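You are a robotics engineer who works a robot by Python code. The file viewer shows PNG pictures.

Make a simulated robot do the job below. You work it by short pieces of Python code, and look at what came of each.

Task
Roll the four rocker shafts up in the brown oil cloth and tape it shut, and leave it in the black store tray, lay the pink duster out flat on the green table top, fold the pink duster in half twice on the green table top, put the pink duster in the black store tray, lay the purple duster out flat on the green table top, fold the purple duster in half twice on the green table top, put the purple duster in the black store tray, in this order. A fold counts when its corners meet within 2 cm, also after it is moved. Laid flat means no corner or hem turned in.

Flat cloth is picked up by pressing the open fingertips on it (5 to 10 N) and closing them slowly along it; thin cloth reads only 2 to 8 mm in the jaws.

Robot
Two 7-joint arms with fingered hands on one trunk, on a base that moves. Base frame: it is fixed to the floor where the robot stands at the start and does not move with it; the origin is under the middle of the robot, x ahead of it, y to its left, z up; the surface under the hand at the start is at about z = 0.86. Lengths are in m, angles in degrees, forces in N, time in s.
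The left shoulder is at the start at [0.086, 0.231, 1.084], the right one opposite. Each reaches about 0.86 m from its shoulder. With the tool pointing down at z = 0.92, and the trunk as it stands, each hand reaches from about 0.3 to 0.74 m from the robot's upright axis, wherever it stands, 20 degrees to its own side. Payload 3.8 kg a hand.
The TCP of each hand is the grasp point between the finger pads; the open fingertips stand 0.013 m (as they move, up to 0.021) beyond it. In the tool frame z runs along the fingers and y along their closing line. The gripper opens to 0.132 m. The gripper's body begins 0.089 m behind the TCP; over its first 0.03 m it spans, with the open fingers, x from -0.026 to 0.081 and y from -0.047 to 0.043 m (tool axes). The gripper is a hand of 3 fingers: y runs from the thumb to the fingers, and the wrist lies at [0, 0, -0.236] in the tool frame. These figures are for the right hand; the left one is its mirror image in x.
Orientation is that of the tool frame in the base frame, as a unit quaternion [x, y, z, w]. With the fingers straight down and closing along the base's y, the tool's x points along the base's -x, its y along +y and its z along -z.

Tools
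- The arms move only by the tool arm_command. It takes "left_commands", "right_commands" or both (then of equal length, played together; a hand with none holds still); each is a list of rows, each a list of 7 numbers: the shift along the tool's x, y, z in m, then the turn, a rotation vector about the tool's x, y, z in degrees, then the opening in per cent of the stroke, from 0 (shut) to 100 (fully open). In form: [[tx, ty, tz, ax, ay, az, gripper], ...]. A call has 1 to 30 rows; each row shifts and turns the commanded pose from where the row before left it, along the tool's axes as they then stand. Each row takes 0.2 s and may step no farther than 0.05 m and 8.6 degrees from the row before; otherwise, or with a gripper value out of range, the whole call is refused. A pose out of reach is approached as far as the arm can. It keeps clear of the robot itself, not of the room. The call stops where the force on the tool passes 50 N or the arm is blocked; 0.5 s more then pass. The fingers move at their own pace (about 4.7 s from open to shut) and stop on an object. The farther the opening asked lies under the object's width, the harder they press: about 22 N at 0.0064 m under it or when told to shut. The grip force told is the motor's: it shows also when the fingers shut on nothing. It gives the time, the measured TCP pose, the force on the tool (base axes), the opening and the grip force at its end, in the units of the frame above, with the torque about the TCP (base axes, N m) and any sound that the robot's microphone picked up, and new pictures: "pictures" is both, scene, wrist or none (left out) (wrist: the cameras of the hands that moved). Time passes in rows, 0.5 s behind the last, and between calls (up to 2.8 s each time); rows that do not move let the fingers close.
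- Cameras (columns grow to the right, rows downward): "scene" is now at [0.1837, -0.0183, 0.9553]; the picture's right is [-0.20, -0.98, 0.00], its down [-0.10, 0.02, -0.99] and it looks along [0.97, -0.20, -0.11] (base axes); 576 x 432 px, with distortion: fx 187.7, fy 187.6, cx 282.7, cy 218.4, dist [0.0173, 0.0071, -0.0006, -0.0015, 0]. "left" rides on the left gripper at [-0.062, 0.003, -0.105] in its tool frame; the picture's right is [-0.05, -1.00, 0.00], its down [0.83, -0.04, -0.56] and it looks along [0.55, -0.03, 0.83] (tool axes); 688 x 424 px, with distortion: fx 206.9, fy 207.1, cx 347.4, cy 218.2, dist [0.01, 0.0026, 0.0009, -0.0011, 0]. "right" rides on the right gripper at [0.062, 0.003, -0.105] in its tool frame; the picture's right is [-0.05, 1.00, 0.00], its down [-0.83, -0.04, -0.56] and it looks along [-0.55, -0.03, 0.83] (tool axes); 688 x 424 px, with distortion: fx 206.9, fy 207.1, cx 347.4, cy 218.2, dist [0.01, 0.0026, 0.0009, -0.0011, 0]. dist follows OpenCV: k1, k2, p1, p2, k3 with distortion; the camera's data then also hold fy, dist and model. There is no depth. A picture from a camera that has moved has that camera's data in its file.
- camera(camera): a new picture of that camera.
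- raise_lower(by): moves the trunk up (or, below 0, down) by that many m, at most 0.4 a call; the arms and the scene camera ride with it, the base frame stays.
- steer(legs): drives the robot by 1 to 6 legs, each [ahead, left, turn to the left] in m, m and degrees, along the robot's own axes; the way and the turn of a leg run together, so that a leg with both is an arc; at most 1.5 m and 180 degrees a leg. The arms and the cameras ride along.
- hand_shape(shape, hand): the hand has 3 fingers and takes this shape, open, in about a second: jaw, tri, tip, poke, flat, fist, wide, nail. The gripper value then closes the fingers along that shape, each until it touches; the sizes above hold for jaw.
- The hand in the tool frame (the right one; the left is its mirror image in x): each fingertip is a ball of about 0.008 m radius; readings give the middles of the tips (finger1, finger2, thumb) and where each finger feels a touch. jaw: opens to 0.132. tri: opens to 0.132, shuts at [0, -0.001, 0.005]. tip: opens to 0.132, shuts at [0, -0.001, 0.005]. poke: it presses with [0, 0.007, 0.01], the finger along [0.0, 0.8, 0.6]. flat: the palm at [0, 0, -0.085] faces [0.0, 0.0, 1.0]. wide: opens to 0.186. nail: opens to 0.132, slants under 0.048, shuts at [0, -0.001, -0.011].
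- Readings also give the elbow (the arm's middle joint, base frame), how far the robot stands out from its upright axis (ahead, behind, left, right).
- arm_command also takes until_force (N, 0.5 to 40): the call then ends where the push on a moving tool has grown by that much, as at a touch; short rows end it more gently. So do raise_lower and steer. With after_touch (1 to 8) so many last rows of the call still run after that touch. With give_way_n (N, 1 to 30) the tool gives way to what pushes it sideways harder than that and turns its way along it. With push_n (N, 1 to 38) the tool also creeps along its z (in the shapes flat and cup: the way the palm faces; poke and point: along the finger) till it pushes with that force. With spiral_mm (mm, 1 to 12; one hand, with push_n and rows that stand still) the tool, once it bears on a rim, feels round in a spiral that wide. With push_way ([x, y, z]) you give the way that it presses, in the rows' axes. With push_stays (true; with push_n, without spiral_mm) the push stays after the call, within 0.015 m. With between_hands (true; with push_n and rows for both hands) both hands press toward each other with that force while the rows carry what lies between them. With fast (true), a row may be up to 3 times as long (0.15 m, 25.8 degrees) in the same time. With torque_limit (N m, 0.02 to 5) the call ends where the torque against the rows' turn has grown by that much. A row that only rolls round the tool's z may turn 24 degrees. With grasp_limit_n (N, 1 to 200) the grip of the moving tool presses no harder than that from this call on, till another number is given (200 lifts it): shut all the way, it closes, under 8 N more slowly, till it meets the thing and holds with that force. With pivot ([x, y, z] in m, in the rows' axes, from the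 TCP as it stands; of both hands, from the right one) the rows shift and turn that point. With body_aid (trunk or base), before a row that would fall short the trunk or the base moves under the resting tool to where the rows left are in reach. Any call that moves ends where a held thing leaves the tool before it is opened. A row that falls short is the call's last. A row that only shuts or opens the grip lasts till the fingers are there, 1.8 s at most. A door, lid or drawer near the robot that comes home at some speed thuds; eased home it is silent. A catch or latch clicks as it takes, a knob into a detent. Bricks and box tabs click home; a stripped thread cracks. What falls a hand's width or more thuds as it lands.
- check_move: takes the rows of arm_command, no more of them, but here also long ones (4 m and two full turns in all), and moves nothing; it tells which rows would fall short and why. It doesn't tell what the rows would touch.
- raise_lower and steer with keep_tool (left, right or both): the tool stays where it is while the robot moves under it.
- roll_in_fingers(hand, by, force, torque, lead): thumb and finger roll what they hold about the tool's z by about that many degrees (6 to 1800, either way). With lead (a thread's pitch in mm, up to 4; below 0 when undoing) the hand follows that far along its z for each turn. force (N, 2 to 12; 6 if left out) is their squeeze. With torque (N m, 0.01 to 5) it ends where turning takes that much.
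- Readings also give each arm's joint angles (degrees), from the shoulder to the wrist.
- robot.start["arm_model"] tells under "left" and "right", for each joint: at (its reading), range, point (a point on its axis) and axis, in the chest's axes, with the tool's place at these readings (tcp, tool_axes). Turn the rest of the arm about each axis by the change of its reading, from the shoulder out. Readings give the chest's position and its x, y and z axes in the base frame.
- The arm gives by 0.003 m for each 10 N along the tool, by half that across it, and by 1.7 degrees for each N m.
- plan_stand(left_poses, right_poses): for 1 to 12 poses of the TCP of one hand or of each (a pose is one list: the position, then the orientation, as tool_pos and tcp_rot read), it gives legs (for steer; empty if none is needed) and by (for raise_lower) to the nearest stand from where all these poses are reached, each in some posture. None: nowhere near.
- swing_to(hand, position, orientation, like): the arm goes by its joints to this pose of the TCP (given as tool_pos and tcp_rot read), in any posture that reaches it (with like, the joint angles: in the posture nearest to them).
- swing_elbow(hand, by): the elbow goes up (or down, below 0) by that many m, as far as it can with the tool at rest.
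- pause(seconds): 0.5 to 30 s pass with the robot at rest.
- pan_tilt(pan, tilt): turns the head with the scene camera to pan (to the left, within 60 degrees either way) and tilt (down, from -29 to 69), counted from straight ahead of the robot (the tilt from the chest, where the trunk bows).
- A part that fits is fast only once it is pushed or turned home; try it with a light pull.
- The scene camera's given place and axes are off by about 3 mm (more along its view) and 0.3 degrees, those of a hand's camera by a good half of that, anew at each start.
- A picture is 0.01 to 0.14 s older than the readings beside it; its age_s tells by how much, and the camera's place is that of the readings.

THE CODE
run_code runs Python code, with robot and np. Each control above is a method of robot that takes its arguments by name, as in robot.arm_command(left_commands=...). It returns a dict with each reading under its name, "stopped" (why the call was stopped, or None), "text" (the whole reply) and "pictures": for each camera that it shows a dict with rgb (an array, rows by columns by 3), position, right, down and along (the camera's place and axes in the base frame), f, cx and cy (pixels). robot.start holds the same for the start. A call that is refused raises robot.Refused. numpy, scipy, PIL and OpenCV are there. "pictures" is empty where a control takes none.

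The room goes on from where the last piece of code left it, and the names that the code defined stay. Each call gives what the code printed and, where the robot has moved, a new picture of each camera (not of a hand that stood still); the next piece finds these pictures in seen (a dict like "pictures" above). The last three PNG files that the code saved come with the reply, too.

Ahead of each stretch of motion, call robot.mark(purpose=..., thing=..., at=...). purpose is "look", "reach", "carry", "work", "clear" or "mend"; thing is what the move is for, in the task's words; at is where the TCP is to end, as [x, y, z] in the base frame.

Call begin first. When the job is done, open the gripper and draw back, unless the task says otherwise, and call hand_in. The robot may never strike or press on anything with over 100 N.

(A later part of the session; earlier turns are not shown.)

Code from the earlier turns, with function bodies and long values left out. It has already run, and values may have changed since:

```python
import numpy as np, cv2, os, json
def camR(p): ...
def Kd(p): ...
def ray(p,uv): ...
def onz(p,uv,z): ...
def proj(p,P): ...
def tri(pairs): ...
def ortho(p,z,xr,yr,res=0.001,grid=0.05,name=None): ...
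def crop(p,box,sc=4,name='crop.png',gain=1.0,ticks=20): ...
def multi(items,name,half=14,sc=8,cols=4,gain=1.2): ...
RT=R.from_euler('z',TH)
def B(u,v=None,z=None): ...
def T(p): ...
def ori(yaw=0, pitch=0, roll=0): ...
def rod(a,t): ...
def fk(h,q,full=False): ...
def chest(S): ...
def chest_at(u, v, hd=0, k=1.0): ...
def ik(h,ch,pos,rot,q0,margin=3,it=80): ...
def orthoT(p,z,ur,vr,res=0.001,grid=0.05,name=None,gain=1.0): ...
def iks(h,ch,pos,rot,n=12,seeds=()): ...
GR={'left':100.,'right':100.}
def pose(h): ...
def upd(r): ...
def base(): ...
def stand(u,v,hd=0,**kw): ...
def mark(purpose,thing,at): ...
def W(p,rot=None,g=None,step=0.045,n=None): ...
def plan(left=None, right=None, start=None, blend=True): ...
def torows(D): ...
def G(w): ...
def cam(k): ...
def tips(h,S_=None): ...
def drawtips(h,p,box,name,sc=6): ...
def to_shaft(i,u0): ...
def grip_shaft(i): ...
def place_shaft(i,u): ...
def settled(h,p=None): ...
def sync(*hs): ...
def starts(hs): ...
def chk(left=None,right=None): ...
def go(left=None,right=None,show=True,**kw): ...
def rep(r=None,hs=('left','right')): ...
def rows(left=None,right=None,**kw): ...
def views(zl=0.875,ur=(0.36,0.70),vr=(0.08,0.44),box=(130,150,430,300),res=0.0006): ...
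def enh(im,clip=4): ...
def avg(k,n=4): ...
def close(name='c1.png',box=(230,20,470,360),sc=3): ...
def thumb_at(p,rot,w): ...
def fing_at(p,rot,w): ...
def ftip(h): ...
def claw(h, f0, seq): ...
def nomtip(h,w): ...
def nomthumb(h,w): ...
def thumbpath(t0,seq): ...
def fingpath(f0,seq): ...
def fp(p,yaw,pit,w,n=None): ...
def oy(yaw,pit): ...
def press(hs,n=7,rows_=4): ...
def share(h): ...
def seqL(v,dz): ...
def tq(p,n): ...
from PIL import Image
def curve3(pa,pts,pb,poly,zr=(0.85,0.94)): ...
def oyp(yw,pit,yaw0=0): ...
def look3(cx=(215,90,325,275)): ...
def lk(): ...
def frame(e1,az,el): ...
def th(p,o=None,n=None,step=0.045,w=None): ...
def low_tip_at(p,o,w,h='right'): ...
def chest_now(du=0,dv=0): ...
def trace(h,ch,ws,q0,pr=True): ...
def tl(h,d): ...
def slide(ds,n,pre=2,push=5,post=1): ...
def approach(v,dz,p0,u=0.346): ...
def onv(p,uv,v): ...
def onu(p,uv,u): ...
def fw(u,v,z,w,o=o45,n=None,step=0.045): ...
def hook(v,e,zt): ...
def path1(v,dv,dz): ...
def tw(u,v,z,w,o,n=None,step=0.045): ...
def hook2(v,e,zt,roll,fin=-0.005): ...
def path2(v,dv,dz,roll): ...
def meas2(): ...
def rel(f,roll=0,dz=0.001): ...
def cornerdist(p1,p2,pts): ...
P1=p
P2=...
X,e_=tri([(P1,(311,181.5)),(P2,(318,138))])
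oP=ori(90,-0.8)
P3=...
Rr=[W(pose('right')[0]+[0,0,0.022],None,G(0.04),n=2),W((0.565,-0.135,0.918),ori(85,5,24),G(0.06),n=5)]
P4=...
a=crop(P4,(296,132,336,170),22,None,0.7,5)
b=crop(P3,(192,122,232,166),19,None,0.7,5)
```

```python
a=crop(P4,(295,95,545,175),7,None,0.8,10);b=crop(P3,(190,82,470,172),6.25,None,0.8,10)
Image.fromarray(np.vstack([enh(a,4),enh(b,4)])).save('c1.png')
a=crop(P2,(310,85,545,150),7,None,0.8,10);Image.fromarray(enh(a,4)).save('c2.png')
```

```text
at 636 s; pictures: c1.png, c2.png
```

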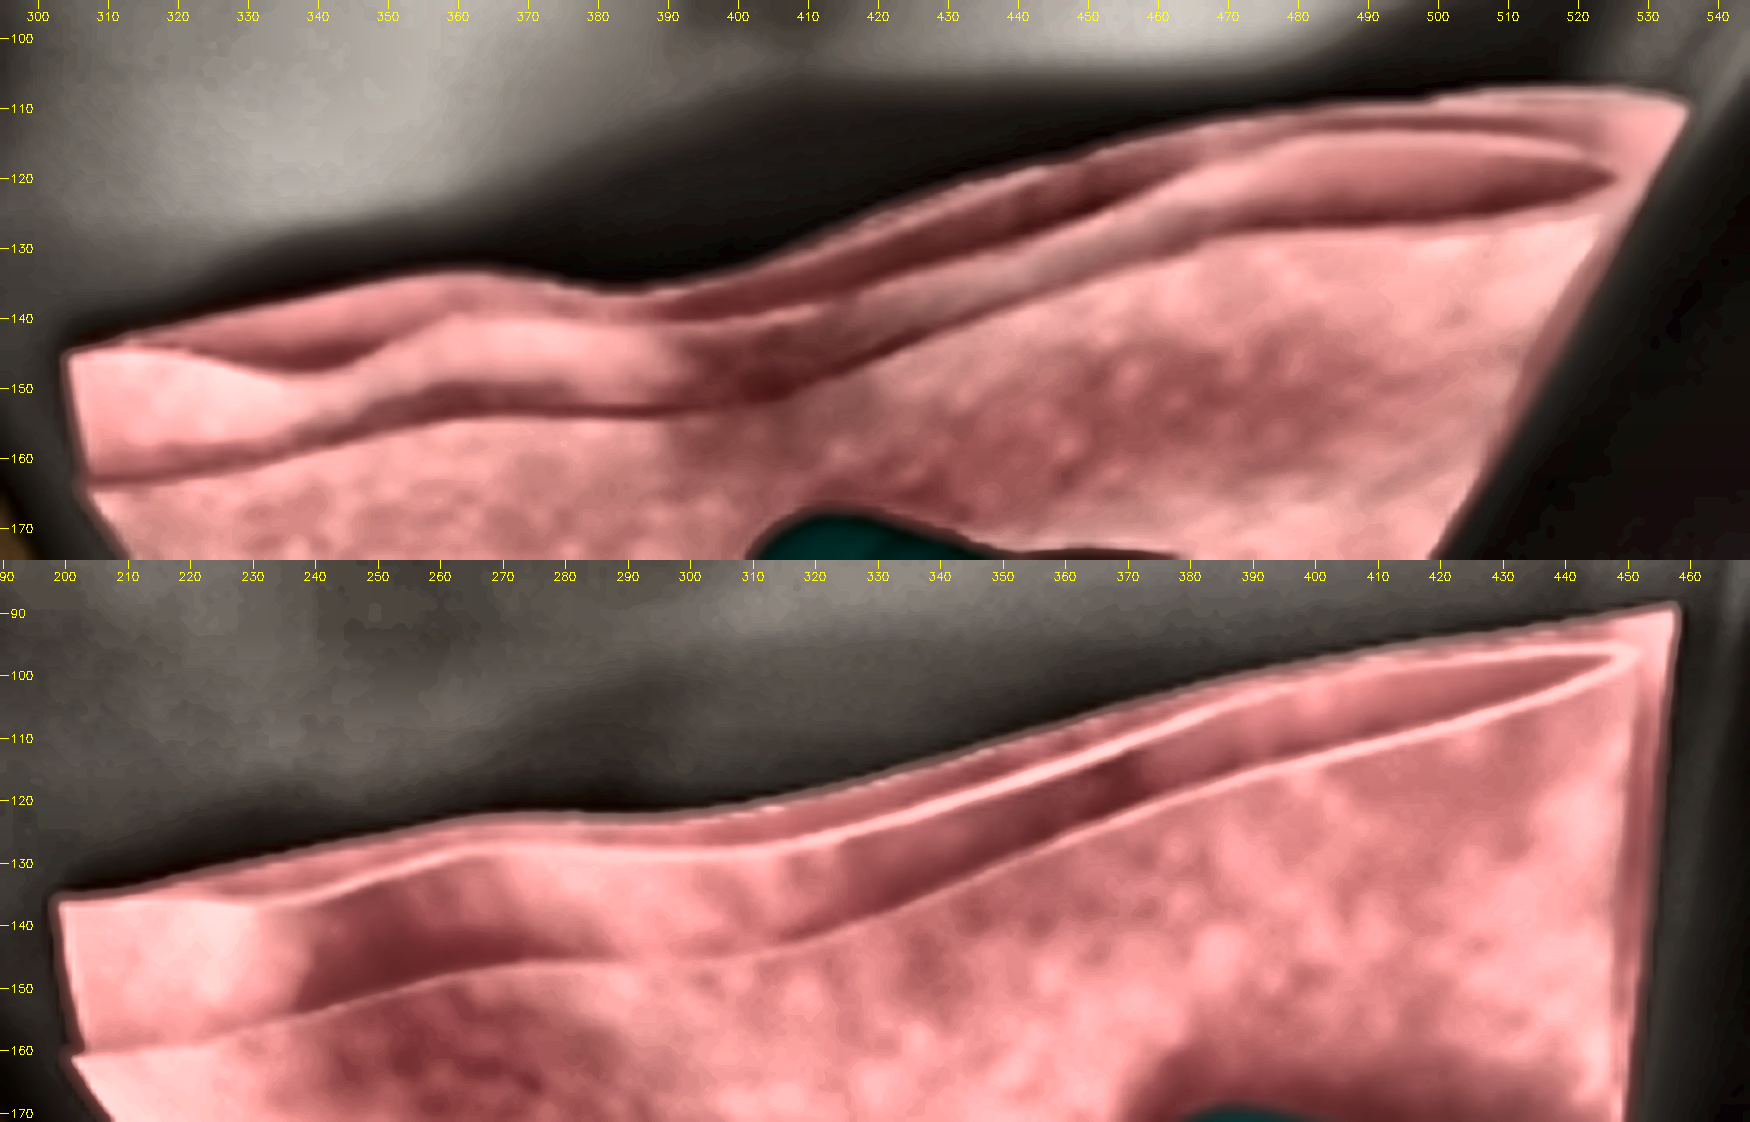

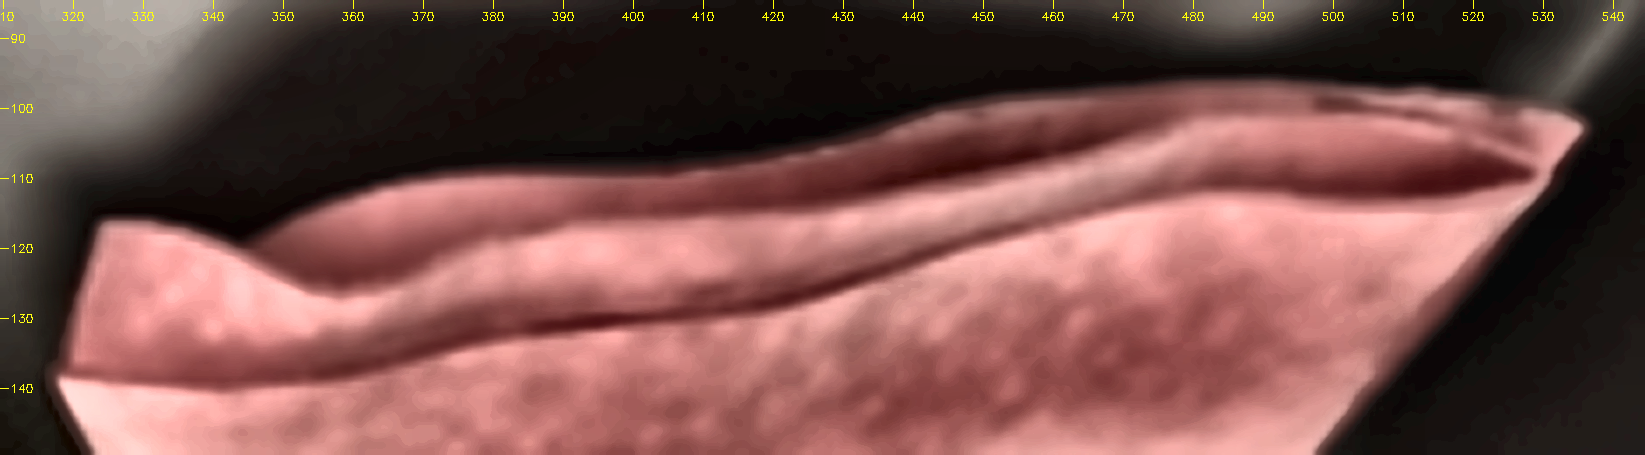

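```python
cornerdist(P3,P4,dict(bt=((458,88.5),(536,109)),tt=((452,97),(527,120))))
def trace_edge(pa,pts,pb,poly,zr=(0.858,0.895)):
    poly=np.array(poly,float);dense=np.vstack([np.linspace(p,q,30) for p,q in zip(poly[:-1],poly[1:])]);out=[]
    for uv in pts:
        zs=np.arange(*zr,0.0003);X=np.array([onz(pa,uv,z) for z in zs]);q=proj(pb,X)
        d=np.linalg.norm(q[:,None]-dense[None],axis=2).min(1);out.append(T(X[d.argmin()]))
    out=np.array(out);print(out.round(4),'len',np.linalg.norm(np.diff(out,axis=0),axis=1).sum().round(4));return out
lo4=[(313,142),(335,137),(360,132.5),(372,134),(385,136),(400,134),(420,126),(440,119),(460,113.5),(480,110),(500,108),(520,107),(536,109)]
lo3=[(205,135),(214,132.5),(240,127),(270,122),(290,122.5),(310,120.5),(340,112.5),(370,104),(400,97.5),(430,93),(458,88.5),(465,87)]
a4=[(303.5,144.5),(320,144.5),(338,147.5),(350,143.5),(360,140),(375,140.5),(392,141),(410,138),(440,129.5),(460,121),(480,114.5),(500,113),(520,116),(527,120)]
a3=[(190,135),(198,135),(220,135.5),(233,136.5),(250,131),(268,127),(290,128),(310,127),(340,120),(370,110),(390,102.5),(420,98),(445,96),(452,97),(456,98)]
b4=[(305.5,164),(320,163),(340,159),(360,154.5),(390,154.5),(405,153),(420,146.5),(440,138.5),(470,129),(500,127),(520,124),(527,120)]
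b3=[(192,162),(200,161),(220,159),(240,153),(265,147),(300,145.5),(320,141),(345,131),(380,118),(410,111),(440,102),(452,97),(456,95)]
for n,x,y in(('low',lo4,lo3),('A',a4,a3),('B',b4,b3)): print(n);trace_edge(P4,x,P3,y)
```

```text
bt [ 0.4619 -0.1549  0.8748] [0.0, 0.0]
tt [ 0.4661 -0.1521  0.879 ] [0.0002, 0.0002]
{'bttt': 6.6}
low
[[ 0.5895 -0.1463  0.867 ]
 [ 0.5738 -0.1478  0.8667]
 [ 0.557  -0.1488  0.8667]
 [ 0.5493 -0.1486  0.8694]
 [ 0.5414 -0.1484  0.8727]
 [ 0.5322 -0.1485  0.8727]
 [ 0.5199 -0.1497  0.8691]
 [ 0.5081 -0.1512  0.867 ]
 [ 0.4969 -0.1525  0.8661]
 [ 0.4866 -0.1536  0.867 ]
 [ 0.4767 -0.1539  0.8682]
 [ 0.4675 -0.1543  0.8703]
 [ 0.4619 -0.1549  0.8748]] len 0.1318
A
[[ 0.5958 -0.1468  0.8691]
 [ 0.5846 -0.1454  0.8694]
 [ 0.5721 -0.1449  0.8739]
 [ 0.5639 -0.1464  0.8733]
 [ 0.5572 -0.147   0.8718]
 [ 0.5477 -0.1464  0.8733]
 [ 0.5372 -0.146   0.8751]
 [ 0.5263 -0.1463  0.8748]
 [ 0.5089 -0.1489  0.8736]
 [ 0.4976 -0.1509  0.8709]
 [ 0.4867 -0.1522  0.8691]
 [ 0.477  -0.1527  0.8709]
 [ 0.4687 -0.1526  0.8757]
 [ 0.4665 -0.1523  0.8793]] len 0.1353
B
[[ 0.5979 -0.1344  0.8745]
 [ 0.5871 -0.1344  0.8751]
 [ 0.5722 -0.1369  0.876 ]
 [ 0.5582 -0.1383  0.8754]
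 [ 0.5386 -0.1382  0.8784]
 [ 0.5294 -0.1394  0.8799]
 [ 0.5201 -0.1414  0.8778]
 [ 0.5083 -0.144   0.8757]
 [ 0.4917 -0.1468  0.8739]
 [ 0.4782 -0.1494  0.8787]
 [ 0.47   -0.1515  0.8808]
 [ 0.4663 -0.152   0.879 ]] len 0.1357
at 636 s; pictures: none, as the robot has not moved
```

```python
mark('carry','pink duster',(0.532,-0.05,0.882))
oP=ori(90,-0.8)
Rr=[W((0.532,-0.105,0.903),oP,G(0.04),n=4),W((0.532,-0.105,0.886),oP,None,step=0.007)]
if chk(None,Rr):
    r=go(None,Rr)
    r=slide({'right':(0.001,0.053)},5,pre=3,push=4)
    p=avg('right',6);P5=p
    sync('right')
    mark('clear','pink duster',(0.56,-0.09,0.925))
    r=go(None,[W(pose('right')[0]+[0,0,0.022],None,G(0.045),n=2),W((0.56,-0.09,0.915),ori(80,5,38),G(0.06),n=6)])
    p=avg('right',8);P6=p;c=proj(p,B(0.59,-0.09,0.872)).astype(int);print(c,T(p['position']))
    y0=max(c[1]-55,0);im=crop(p,(c[0]-20,y0,c[0]+240,y0+90),7,None,0.8,10);Image.fromarray(enh(im,4)).save('c1.png')
    Image.fromarray(np.hstack([enh(orthoT(p_,0.868,(0.44,0.62),(-0.12,0.09),0.0003,0.01),2) for p_ in(P5,P6)])).save('o.png')
```

```text
7 ['every row is in reach']
t 638.0 stopped: None
 right: T[ 0.5322 -0.1049  0.8844] z[-0.02  0.01 -1.  ] y[-1.    0.    0.02] F[ 0.3 -0.7  0.3] w0.0396 gf0.0 q[74, 66, -44, 93, 82, -99, -139]
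  > stops so far: 1
t 640.3 stopped: None
 right: T[ 0.5331 -0.0519  0.8813] z[-0.02  0.   -1.  ] y[-1.   -0.    0.02] F[-0.  -1.   4.7] w0.0396 gf0.0 q[77, 60, -45, 94, 80, -101, -133]
  > stops so far: 1
t 642.4 stopped: None
 right: T[ 0.5599 -0.0905  0.9135] z[ 0.09  0.61 -0.78] y[-0.98  0.19  0.04] F[ 0.2 -0.8  0. ] w0.0592 gf0.1 q[59, 66, -23, 81, 105, -84, -148]
  > stops so far: 1
[302 157] [ 0.53784961 -0.20264553  0.9572    ]
at 642 s; pictures: scene, right, c1.png, o.png
```

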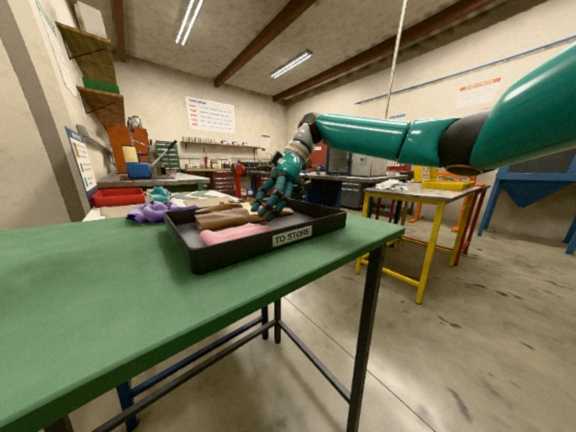

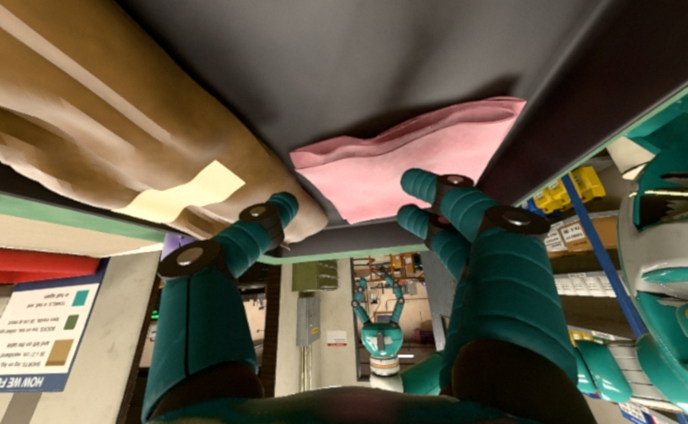

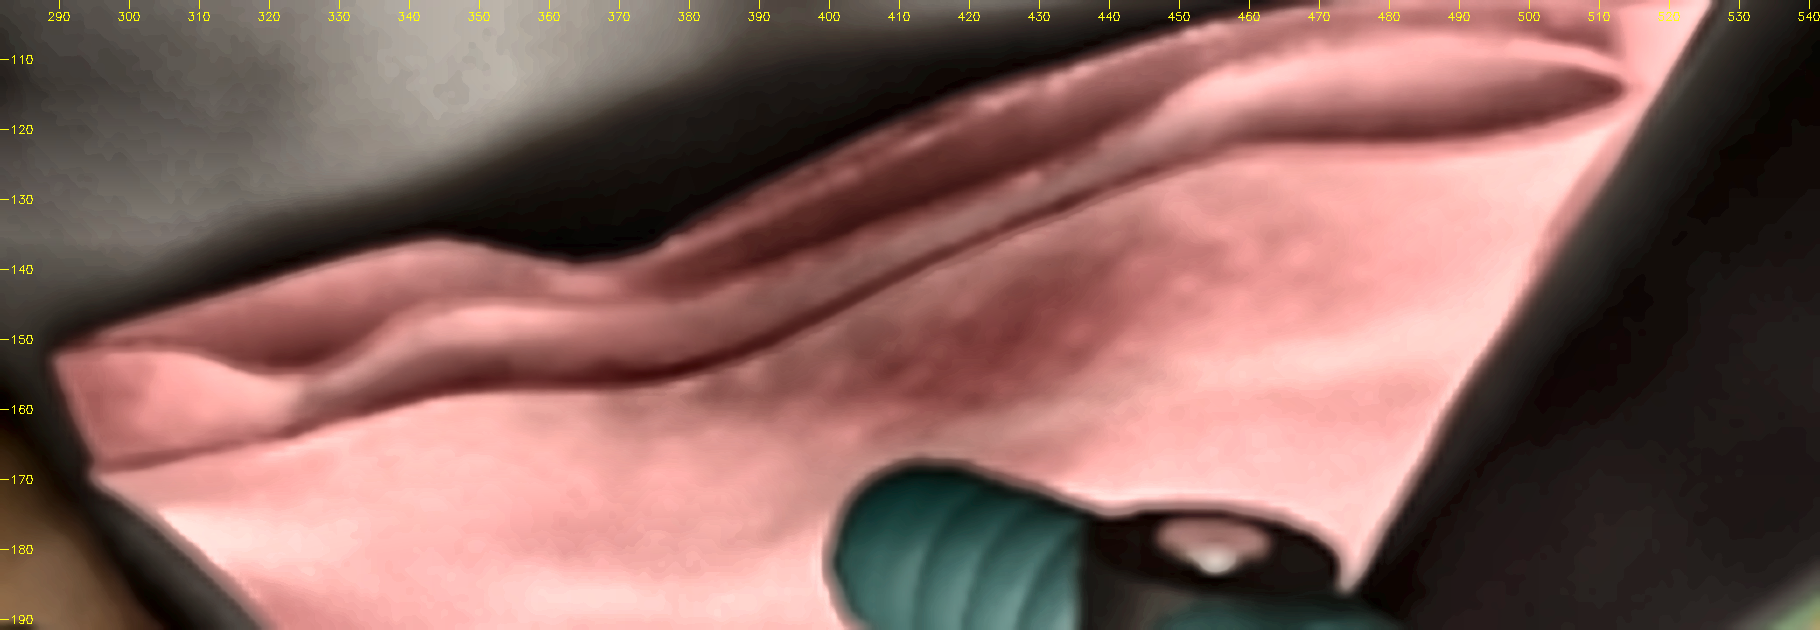

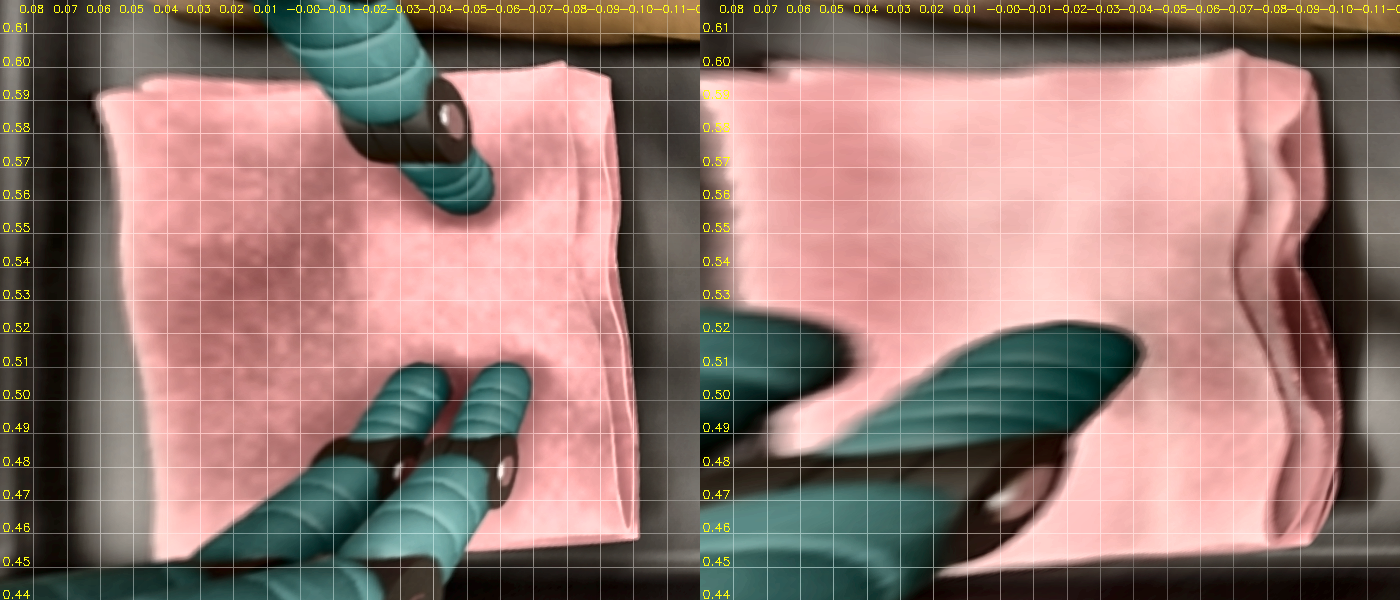

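```python
P6=avg('right',16)
im=crop(P6,(284,118,404,172),15,None,1.5,10);Image.fromarray(im).save('c1.png')
im=crop(avg('scene',10),(190,205,290,255),16,'c3.png',0.8,10)
cornerdist(P5,P6,dict(A=(tuple(proj(P5,B(0.597,-0.0925,0.868))),(289,152)),B=(tuple(proj(P5,B(0.6015,-0.079,0.868))),(294,169.5))))
```

```text
A [ 0.5981 -0.0923  0.8671] [0.0005, 0.0005]
B [ 0.5997 -0.0806  0.8733] [0.0012, 0.0012]
{'AB': 13.4}
at 642 s; pictures: c1.png, c3.png
```

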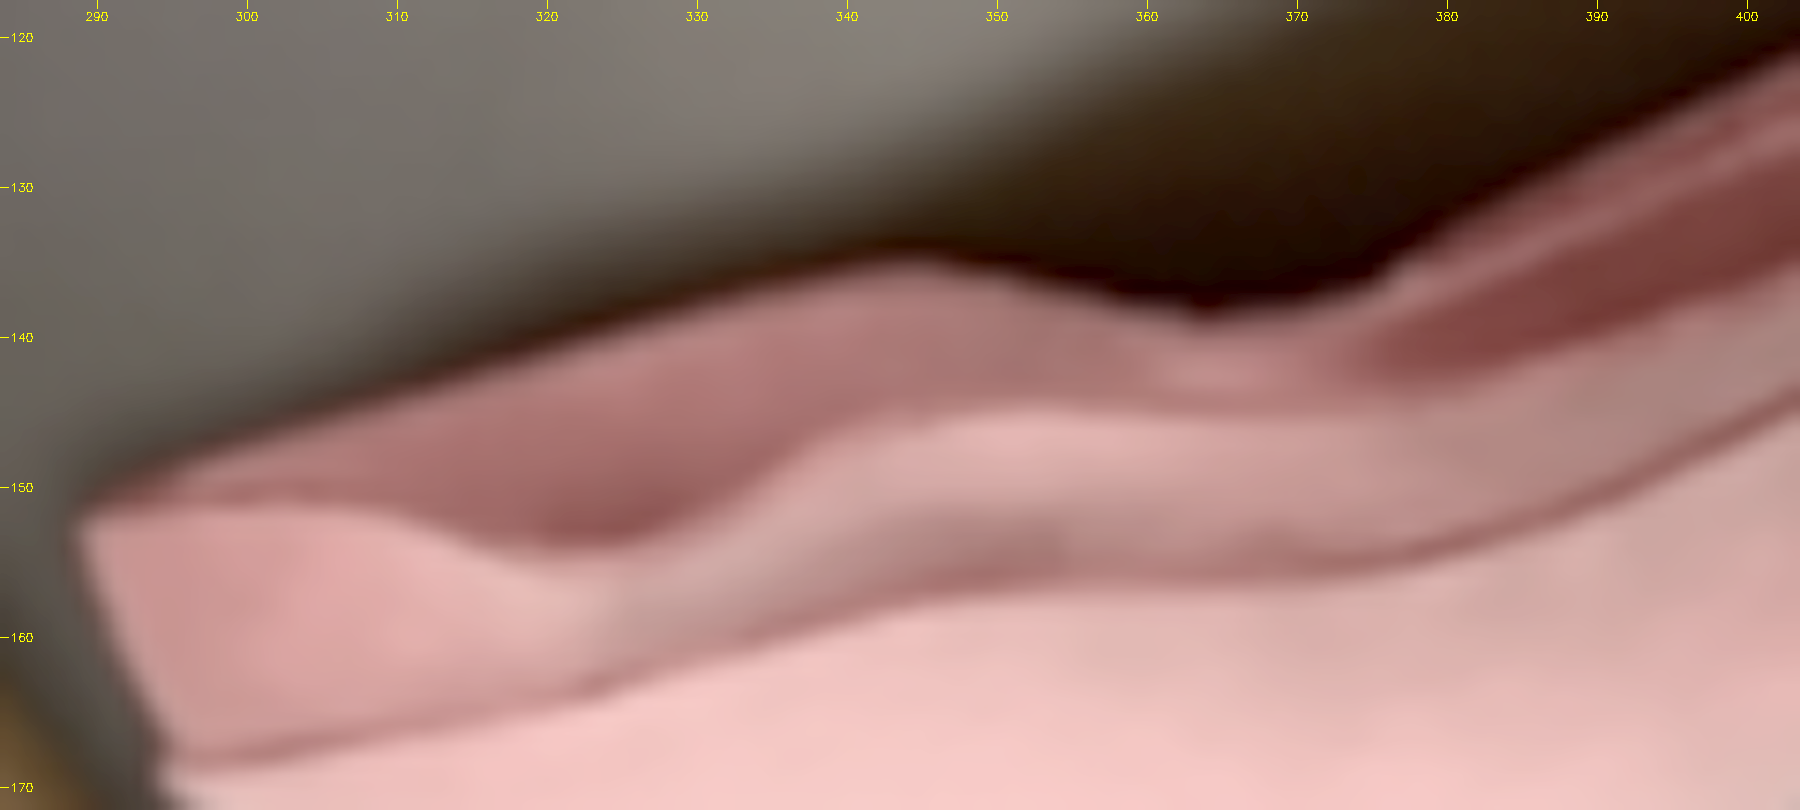

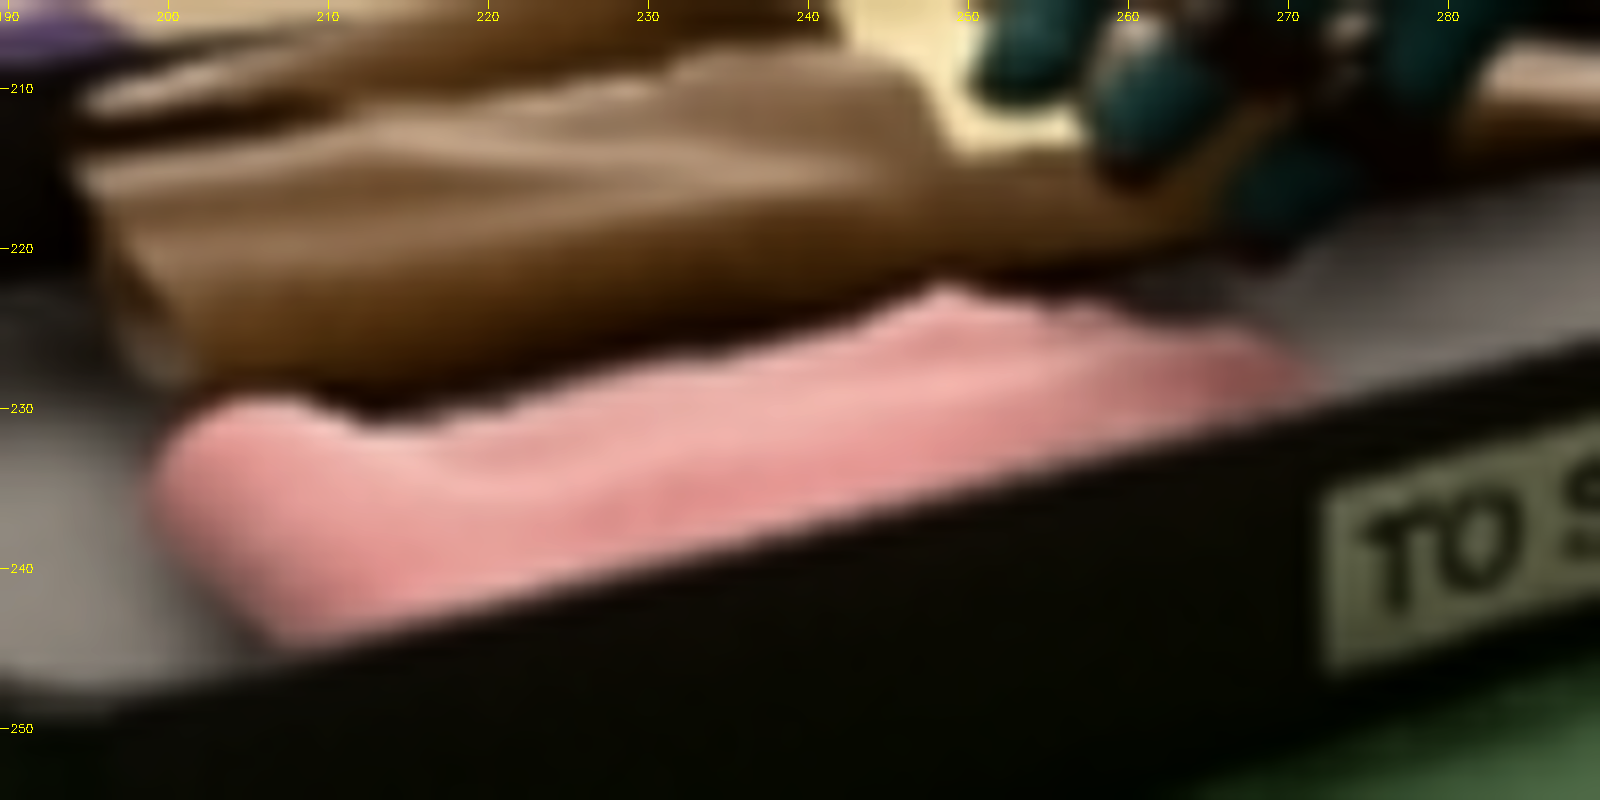

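```python
mark('look','pink duster',(0.555,-0.075,0.905))
for o,p_ in((ori(80,5,56),(0.555,-0.072,0.906)),(ori(72,5,56),(0.555,-0.072,0.906))):
    m=RT.inv()*o;print('cam',(np.array(p_)+m.apply([0.062,0.003,-0.105])).round(3),'camedge',(np.array(p_)+m.apply([0.085,0.0,-0.105])).round(3),'tips',[(np.array(p_)+m.apply(x)).round(3) for x in([0.012,0.023,0.005],[0,-0.024,0.004])])
    Rr=[W(p_,o,G(0.03),n=5)]
    if chk(None,Rr): break
else: Rr=None
print(Rr is not None)
```

```text
cam [ 0.532 -0.192  0.914] camedge [ 0.531 -0.204  0.894] tips [array([ 0.531, -0.07 ,  0.896]), array([ 0.579, -0.073,  0.901])]
5 ['every row is in reach']
True
at 642 s; pictures: scene
```

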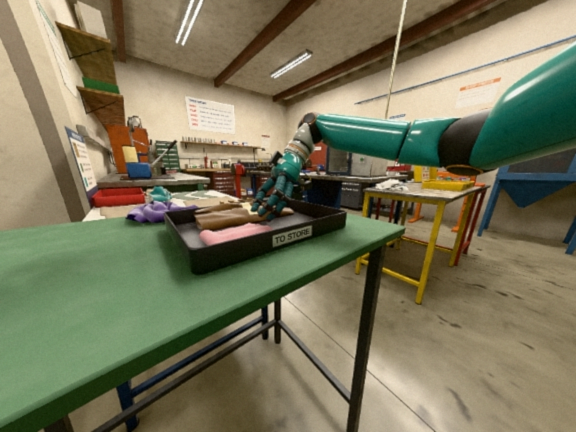

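```python
r=go(None,Rr,until_force=5)
P7=avg('right',16);c=proj(P7,B(0.555,-0.093,0.868)).astype(int);print(c,T(P7['position']))
crop(P7,(c[0]-85,c[1]-35,c[0]+65,c[1]+35),12,'c1.png',1.3,10);crop(P7,(c[0]-85,c[1]-35,c[0]+65,c[1]+35),12,'c2.png',3,10);
```

```text
t 643.9 stopped: None
 right: T[ 0.5553 -0.0721  0.9048] z[ 0.09  0.82 -0.56] y[-0.98  0.17  0.1 ] F[ 0.1 -0.8  0.1] w0.03 gf0.0 q[51, 61, -16, 76, 116, -82, -156]
  > stops so far: 1
[331 131] [ 0.53293893 -0.19253933  0.9128    ]
at 644 s; pictures: scene, right, c1.png, c2.png
```

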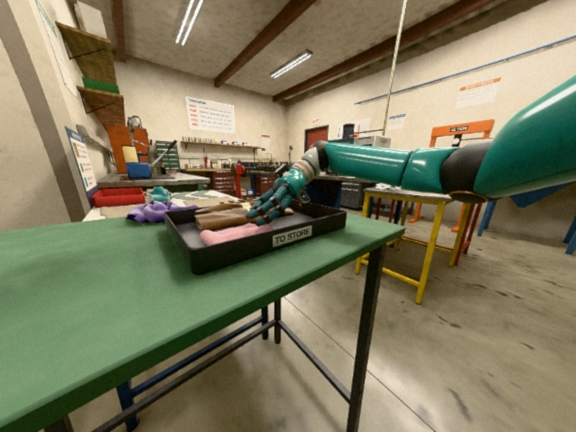

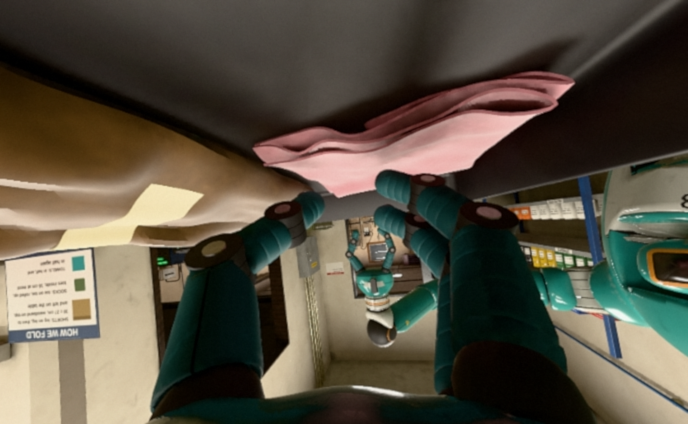

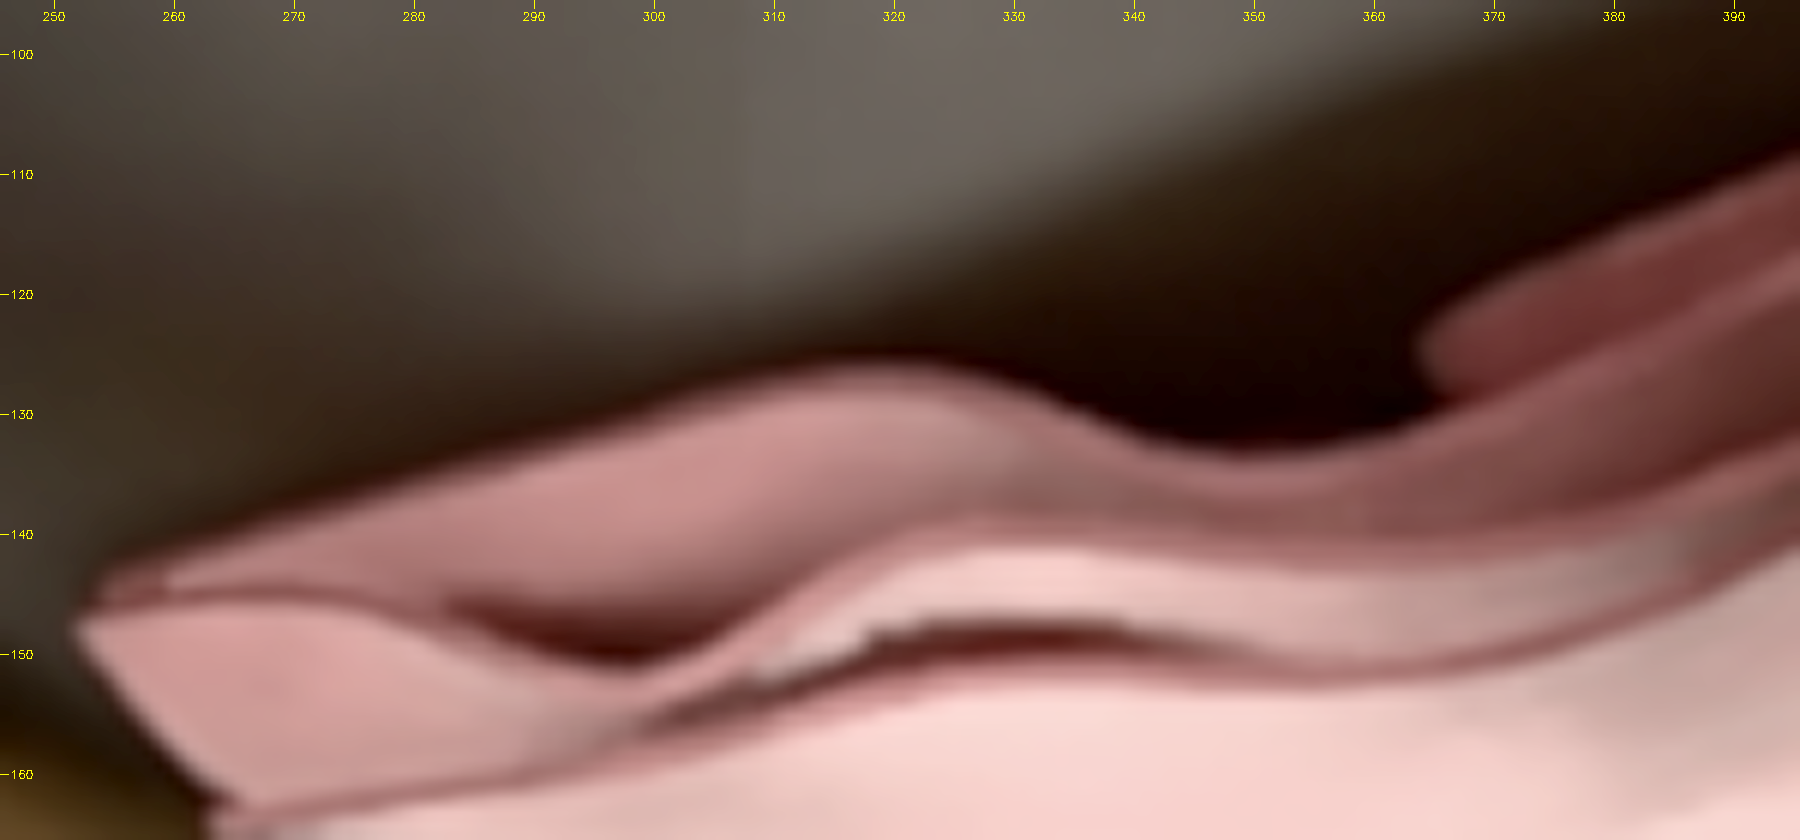

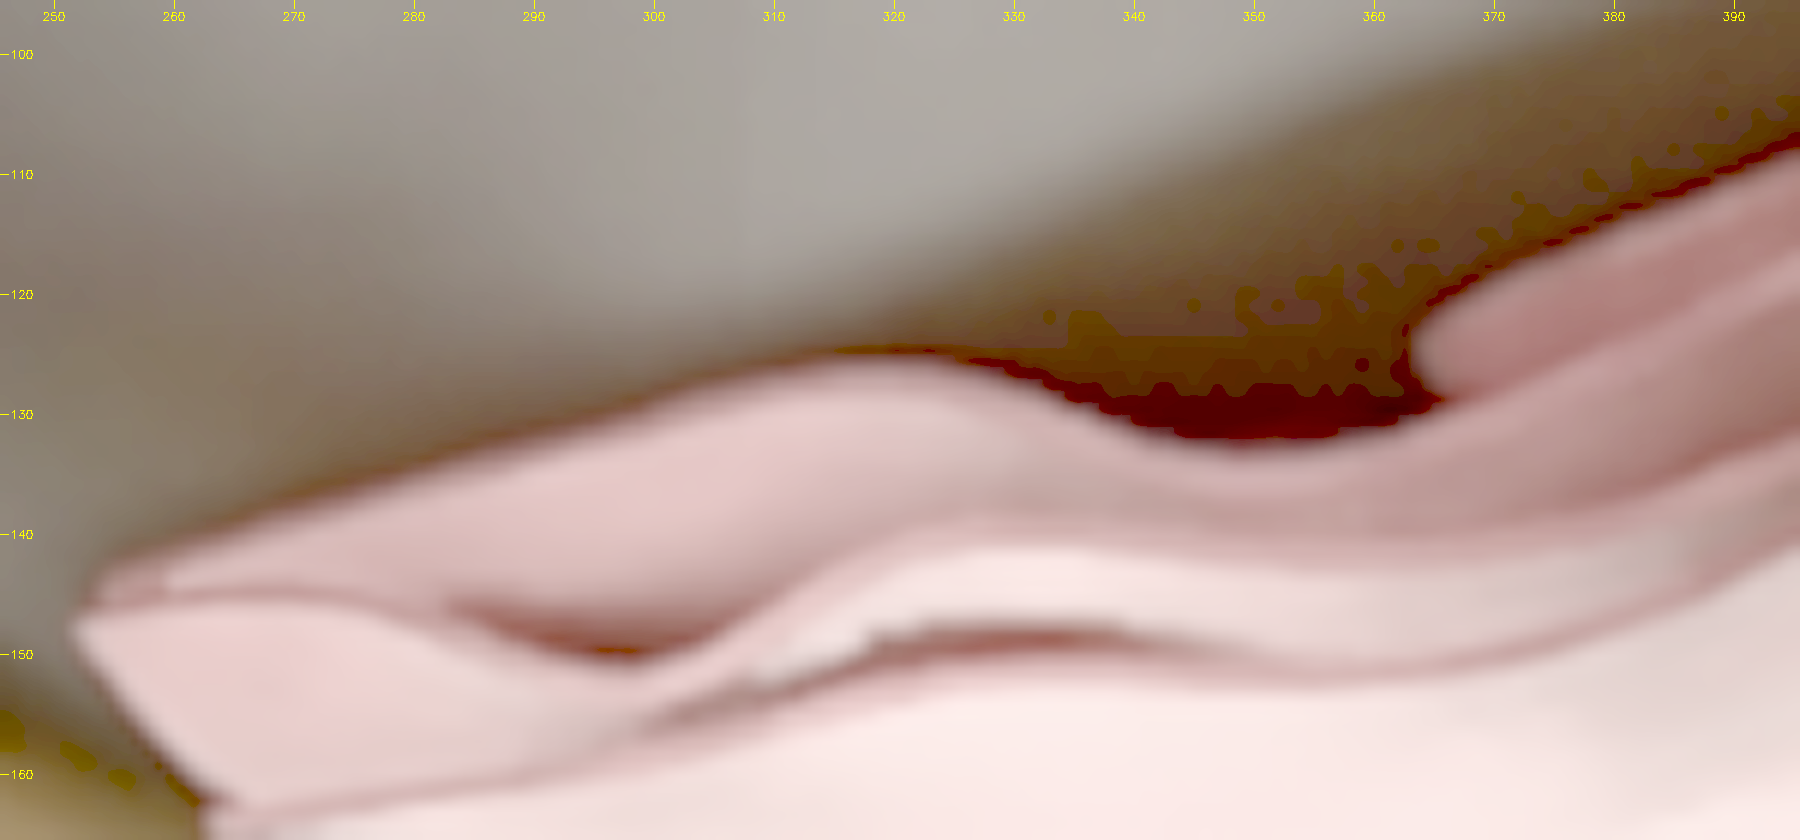

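```python
sync('right')
oQ=oy(-90,-0.8)
mark('mend','pink duster',(0.535,0.013,0.882))
Rr=[W((0.552,-0.06,0.935),ori(72,3,40),G(0.03),n=3),W((0.535,0.013,0.915),oQ,G(0.03),n=10),W((0.535,0.013,0.889),oQ,None,step=0.009)]
if chk(None,Rr):
    r=go(None,Rr)
    r=press(['right'],7,5);print(share('right'),T(tips('right')).round(4))
    p=avg('right',3);Image.fromarray(enh(orthoT(p,0.872,(0.44,0.62),(-0.12,0.10),0.0003,0.01),2)).save('o.png')
```

```text
16 ['every row is in reach']
t 647.5 stopped: None
 right: T[0.5343 0.013  0.8883] z[ 0.    0.01 -1.  ] y[-0.    1.    0.01] F[ 0.2 -0.8  0. ] w0.03 gf0.0 q[82, 53, -50, 94, 80, -100, -35]
  > stops so far: 1
t 648.8 stopped: None
 right: T[0.5341 0.0138 0.8815] z[ 0.    0.02 -1.  ] y[-0.    1.    0.02] F[-0.1 -0.8  6.5] w0.0307 gf0.0 q[82, 53, -50, 94, 79, -99, -35]
  > stops so far: 1
(0.0326, 0.0084, 6.5) [[ 0.522   0.0375  0.8769]
 [ 0.5465  0.0363  0.8767]
 [ 0.5348 -0.01    0.8773]]
at 649 s; pictures: scene, right, o.png
```

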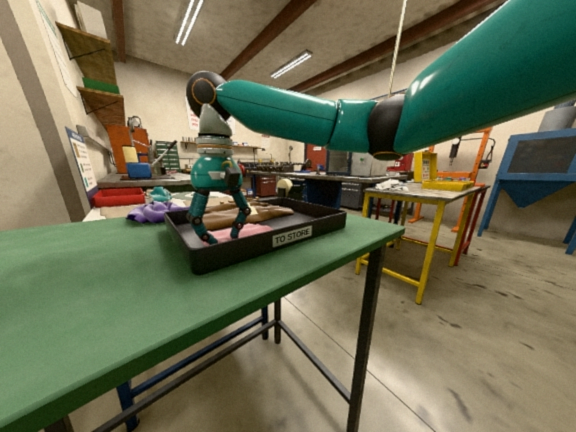

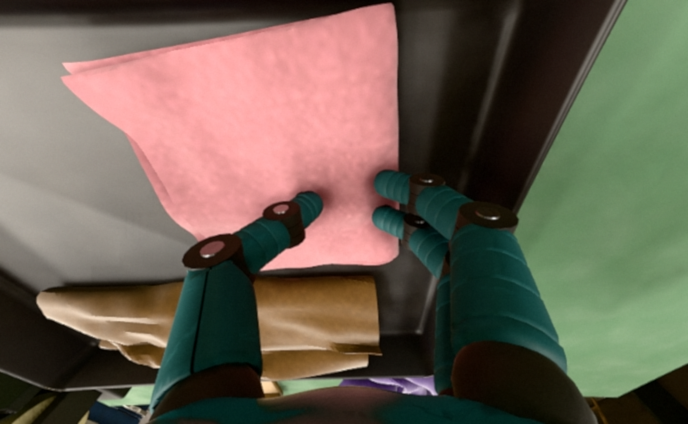

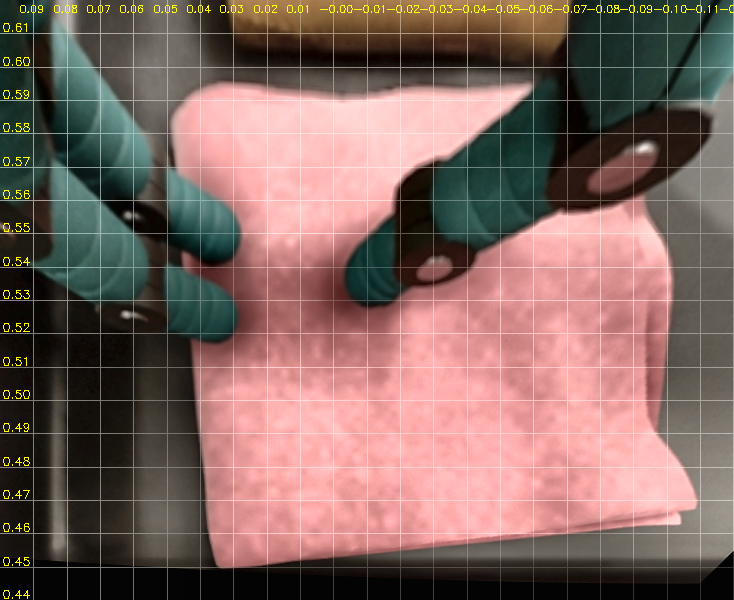

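```python
sync('right')
oQ=oy(-90,-2.0)
r=go(None,[W((0.534,0.012,0.894),oQ,None,n=1),W((0.534,0.004,0.894),oQ,None,n=1),W((0.534,0.004,0.884),oQ,None,n=2)],show=False)
r=press(['right'],7,4);print(share('right'),T(tips('right')).round(4))
sh=share('right')[0]
if abs(sh)<0.02:
    r=rows(right=[[0,0,0,0,0,0,G(w)] for w in(0.0265,0.023,0.0195,0.016,0.0125,0.009,0.005,0,0)],push_n=7,grasp_limit_n=12)
p=avg('right',3);crop(p,(180,20,480,320),3,'c1.png',1.0,20);crop(avg('scene',3),(180,190,300,270),8,'c3.png',1.2,10);
```

```text
t 651.0 stopped: None
 right: T[0.5347 0.004  0.8813] z[ 0.    0.03 -1.  ] y[-0.    1.    0.03] F[-0.2 -1.1  6.2] w0.0307 gf0.1 q[81, 55, -49, 94, 80, -99, -37]
  > stops so far: 1
(0.0239, 0.0034, 6.2) [[ 0.5235  0.0258  0.8767]
 [ 0.5471  0.0259  0.8776]
 [ 0.5354 -0.0198  0.8767]]
at 651 s; pictures: scene, right, c1.png, c3.png
```

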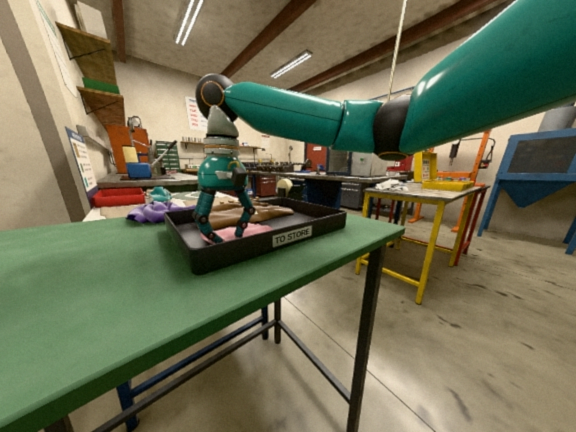

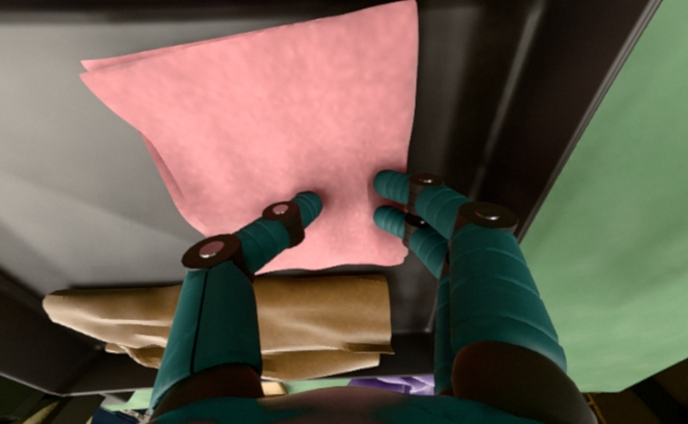

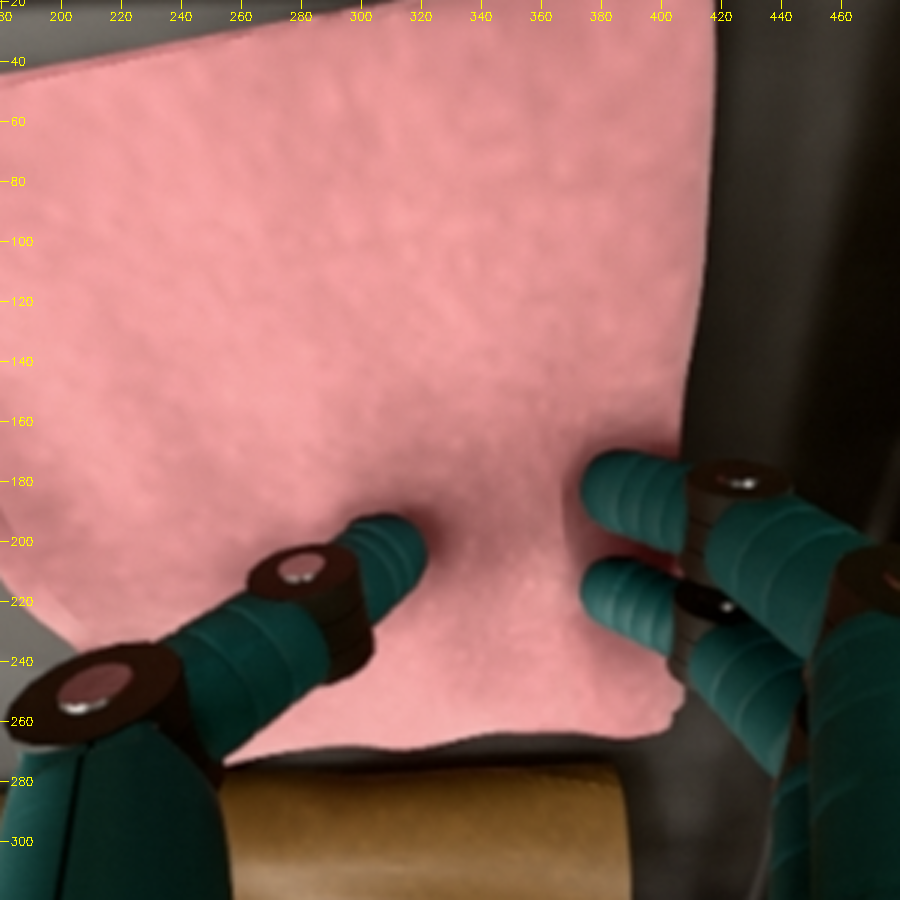

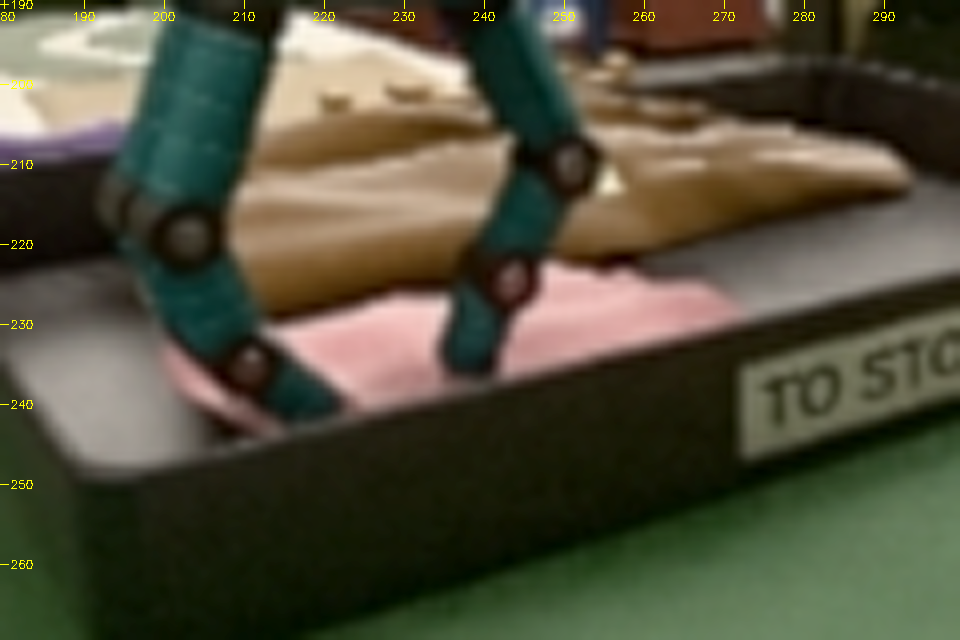

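```python
g=GR['right']
ax=(oy(-90,-2.0).inv()*oy(-90,-3.6)).as_rotvec(degrees=True);print(ax.round(2))
r=rows(right=[[0,0,0,*ax,g]]+[[0,0,0,0,0,0,g]]*2,push_n=7);print(share('right'),T(tips('right')).round(4))
if abs(share('right')[0])<0.019:
    r=rows(right=[[0,0,0,0,0,0,G(w)] for w in(0.0265,0.023,0.0195,0.016,0.0125,0.009,0.005,0,0)],push_n=7,grasp_limit_n=12)
p=avg('right',3);crop(p,(180,20,480,320),3,'c1.png',1.0,20);crop(avg('scene',3),(180,190,300,270),8,'c3.png',1.2,10);
```

```text
[-1.6  0.  -0. ]
t 651.8 stopped: None
 right: T[0.5347 0.003  0.882 ] z[ 0.    0.06 -1.  ] y[0.   1.   0.06] F[-0.1 -2.2  8.5] w0.0292 gf0.0 q[80, 55, -48, 94, 80, -98, -37]
  > stops so far: 1
(-0.011, 0.009, 8.6) [[ 0.5228  0.0265  0.8783]
 [ 0.5472  0.025   0.8789]
 [ 0.5354 -0.0207  0.8768]]
t 655.0 stopped: None
 right: T[0.5348 0.005  0.8785] z[ 0.    0.07 -1.  ] y[-0.    1.    0.07] F[0.9 0.6 8.1] w0.0078 gf12.5 q[80, 55, -48, 94, 80, -97, -37]
  > stops so far: 1
at 655 s; pictures: scene, right, c1.png, c3.png
```

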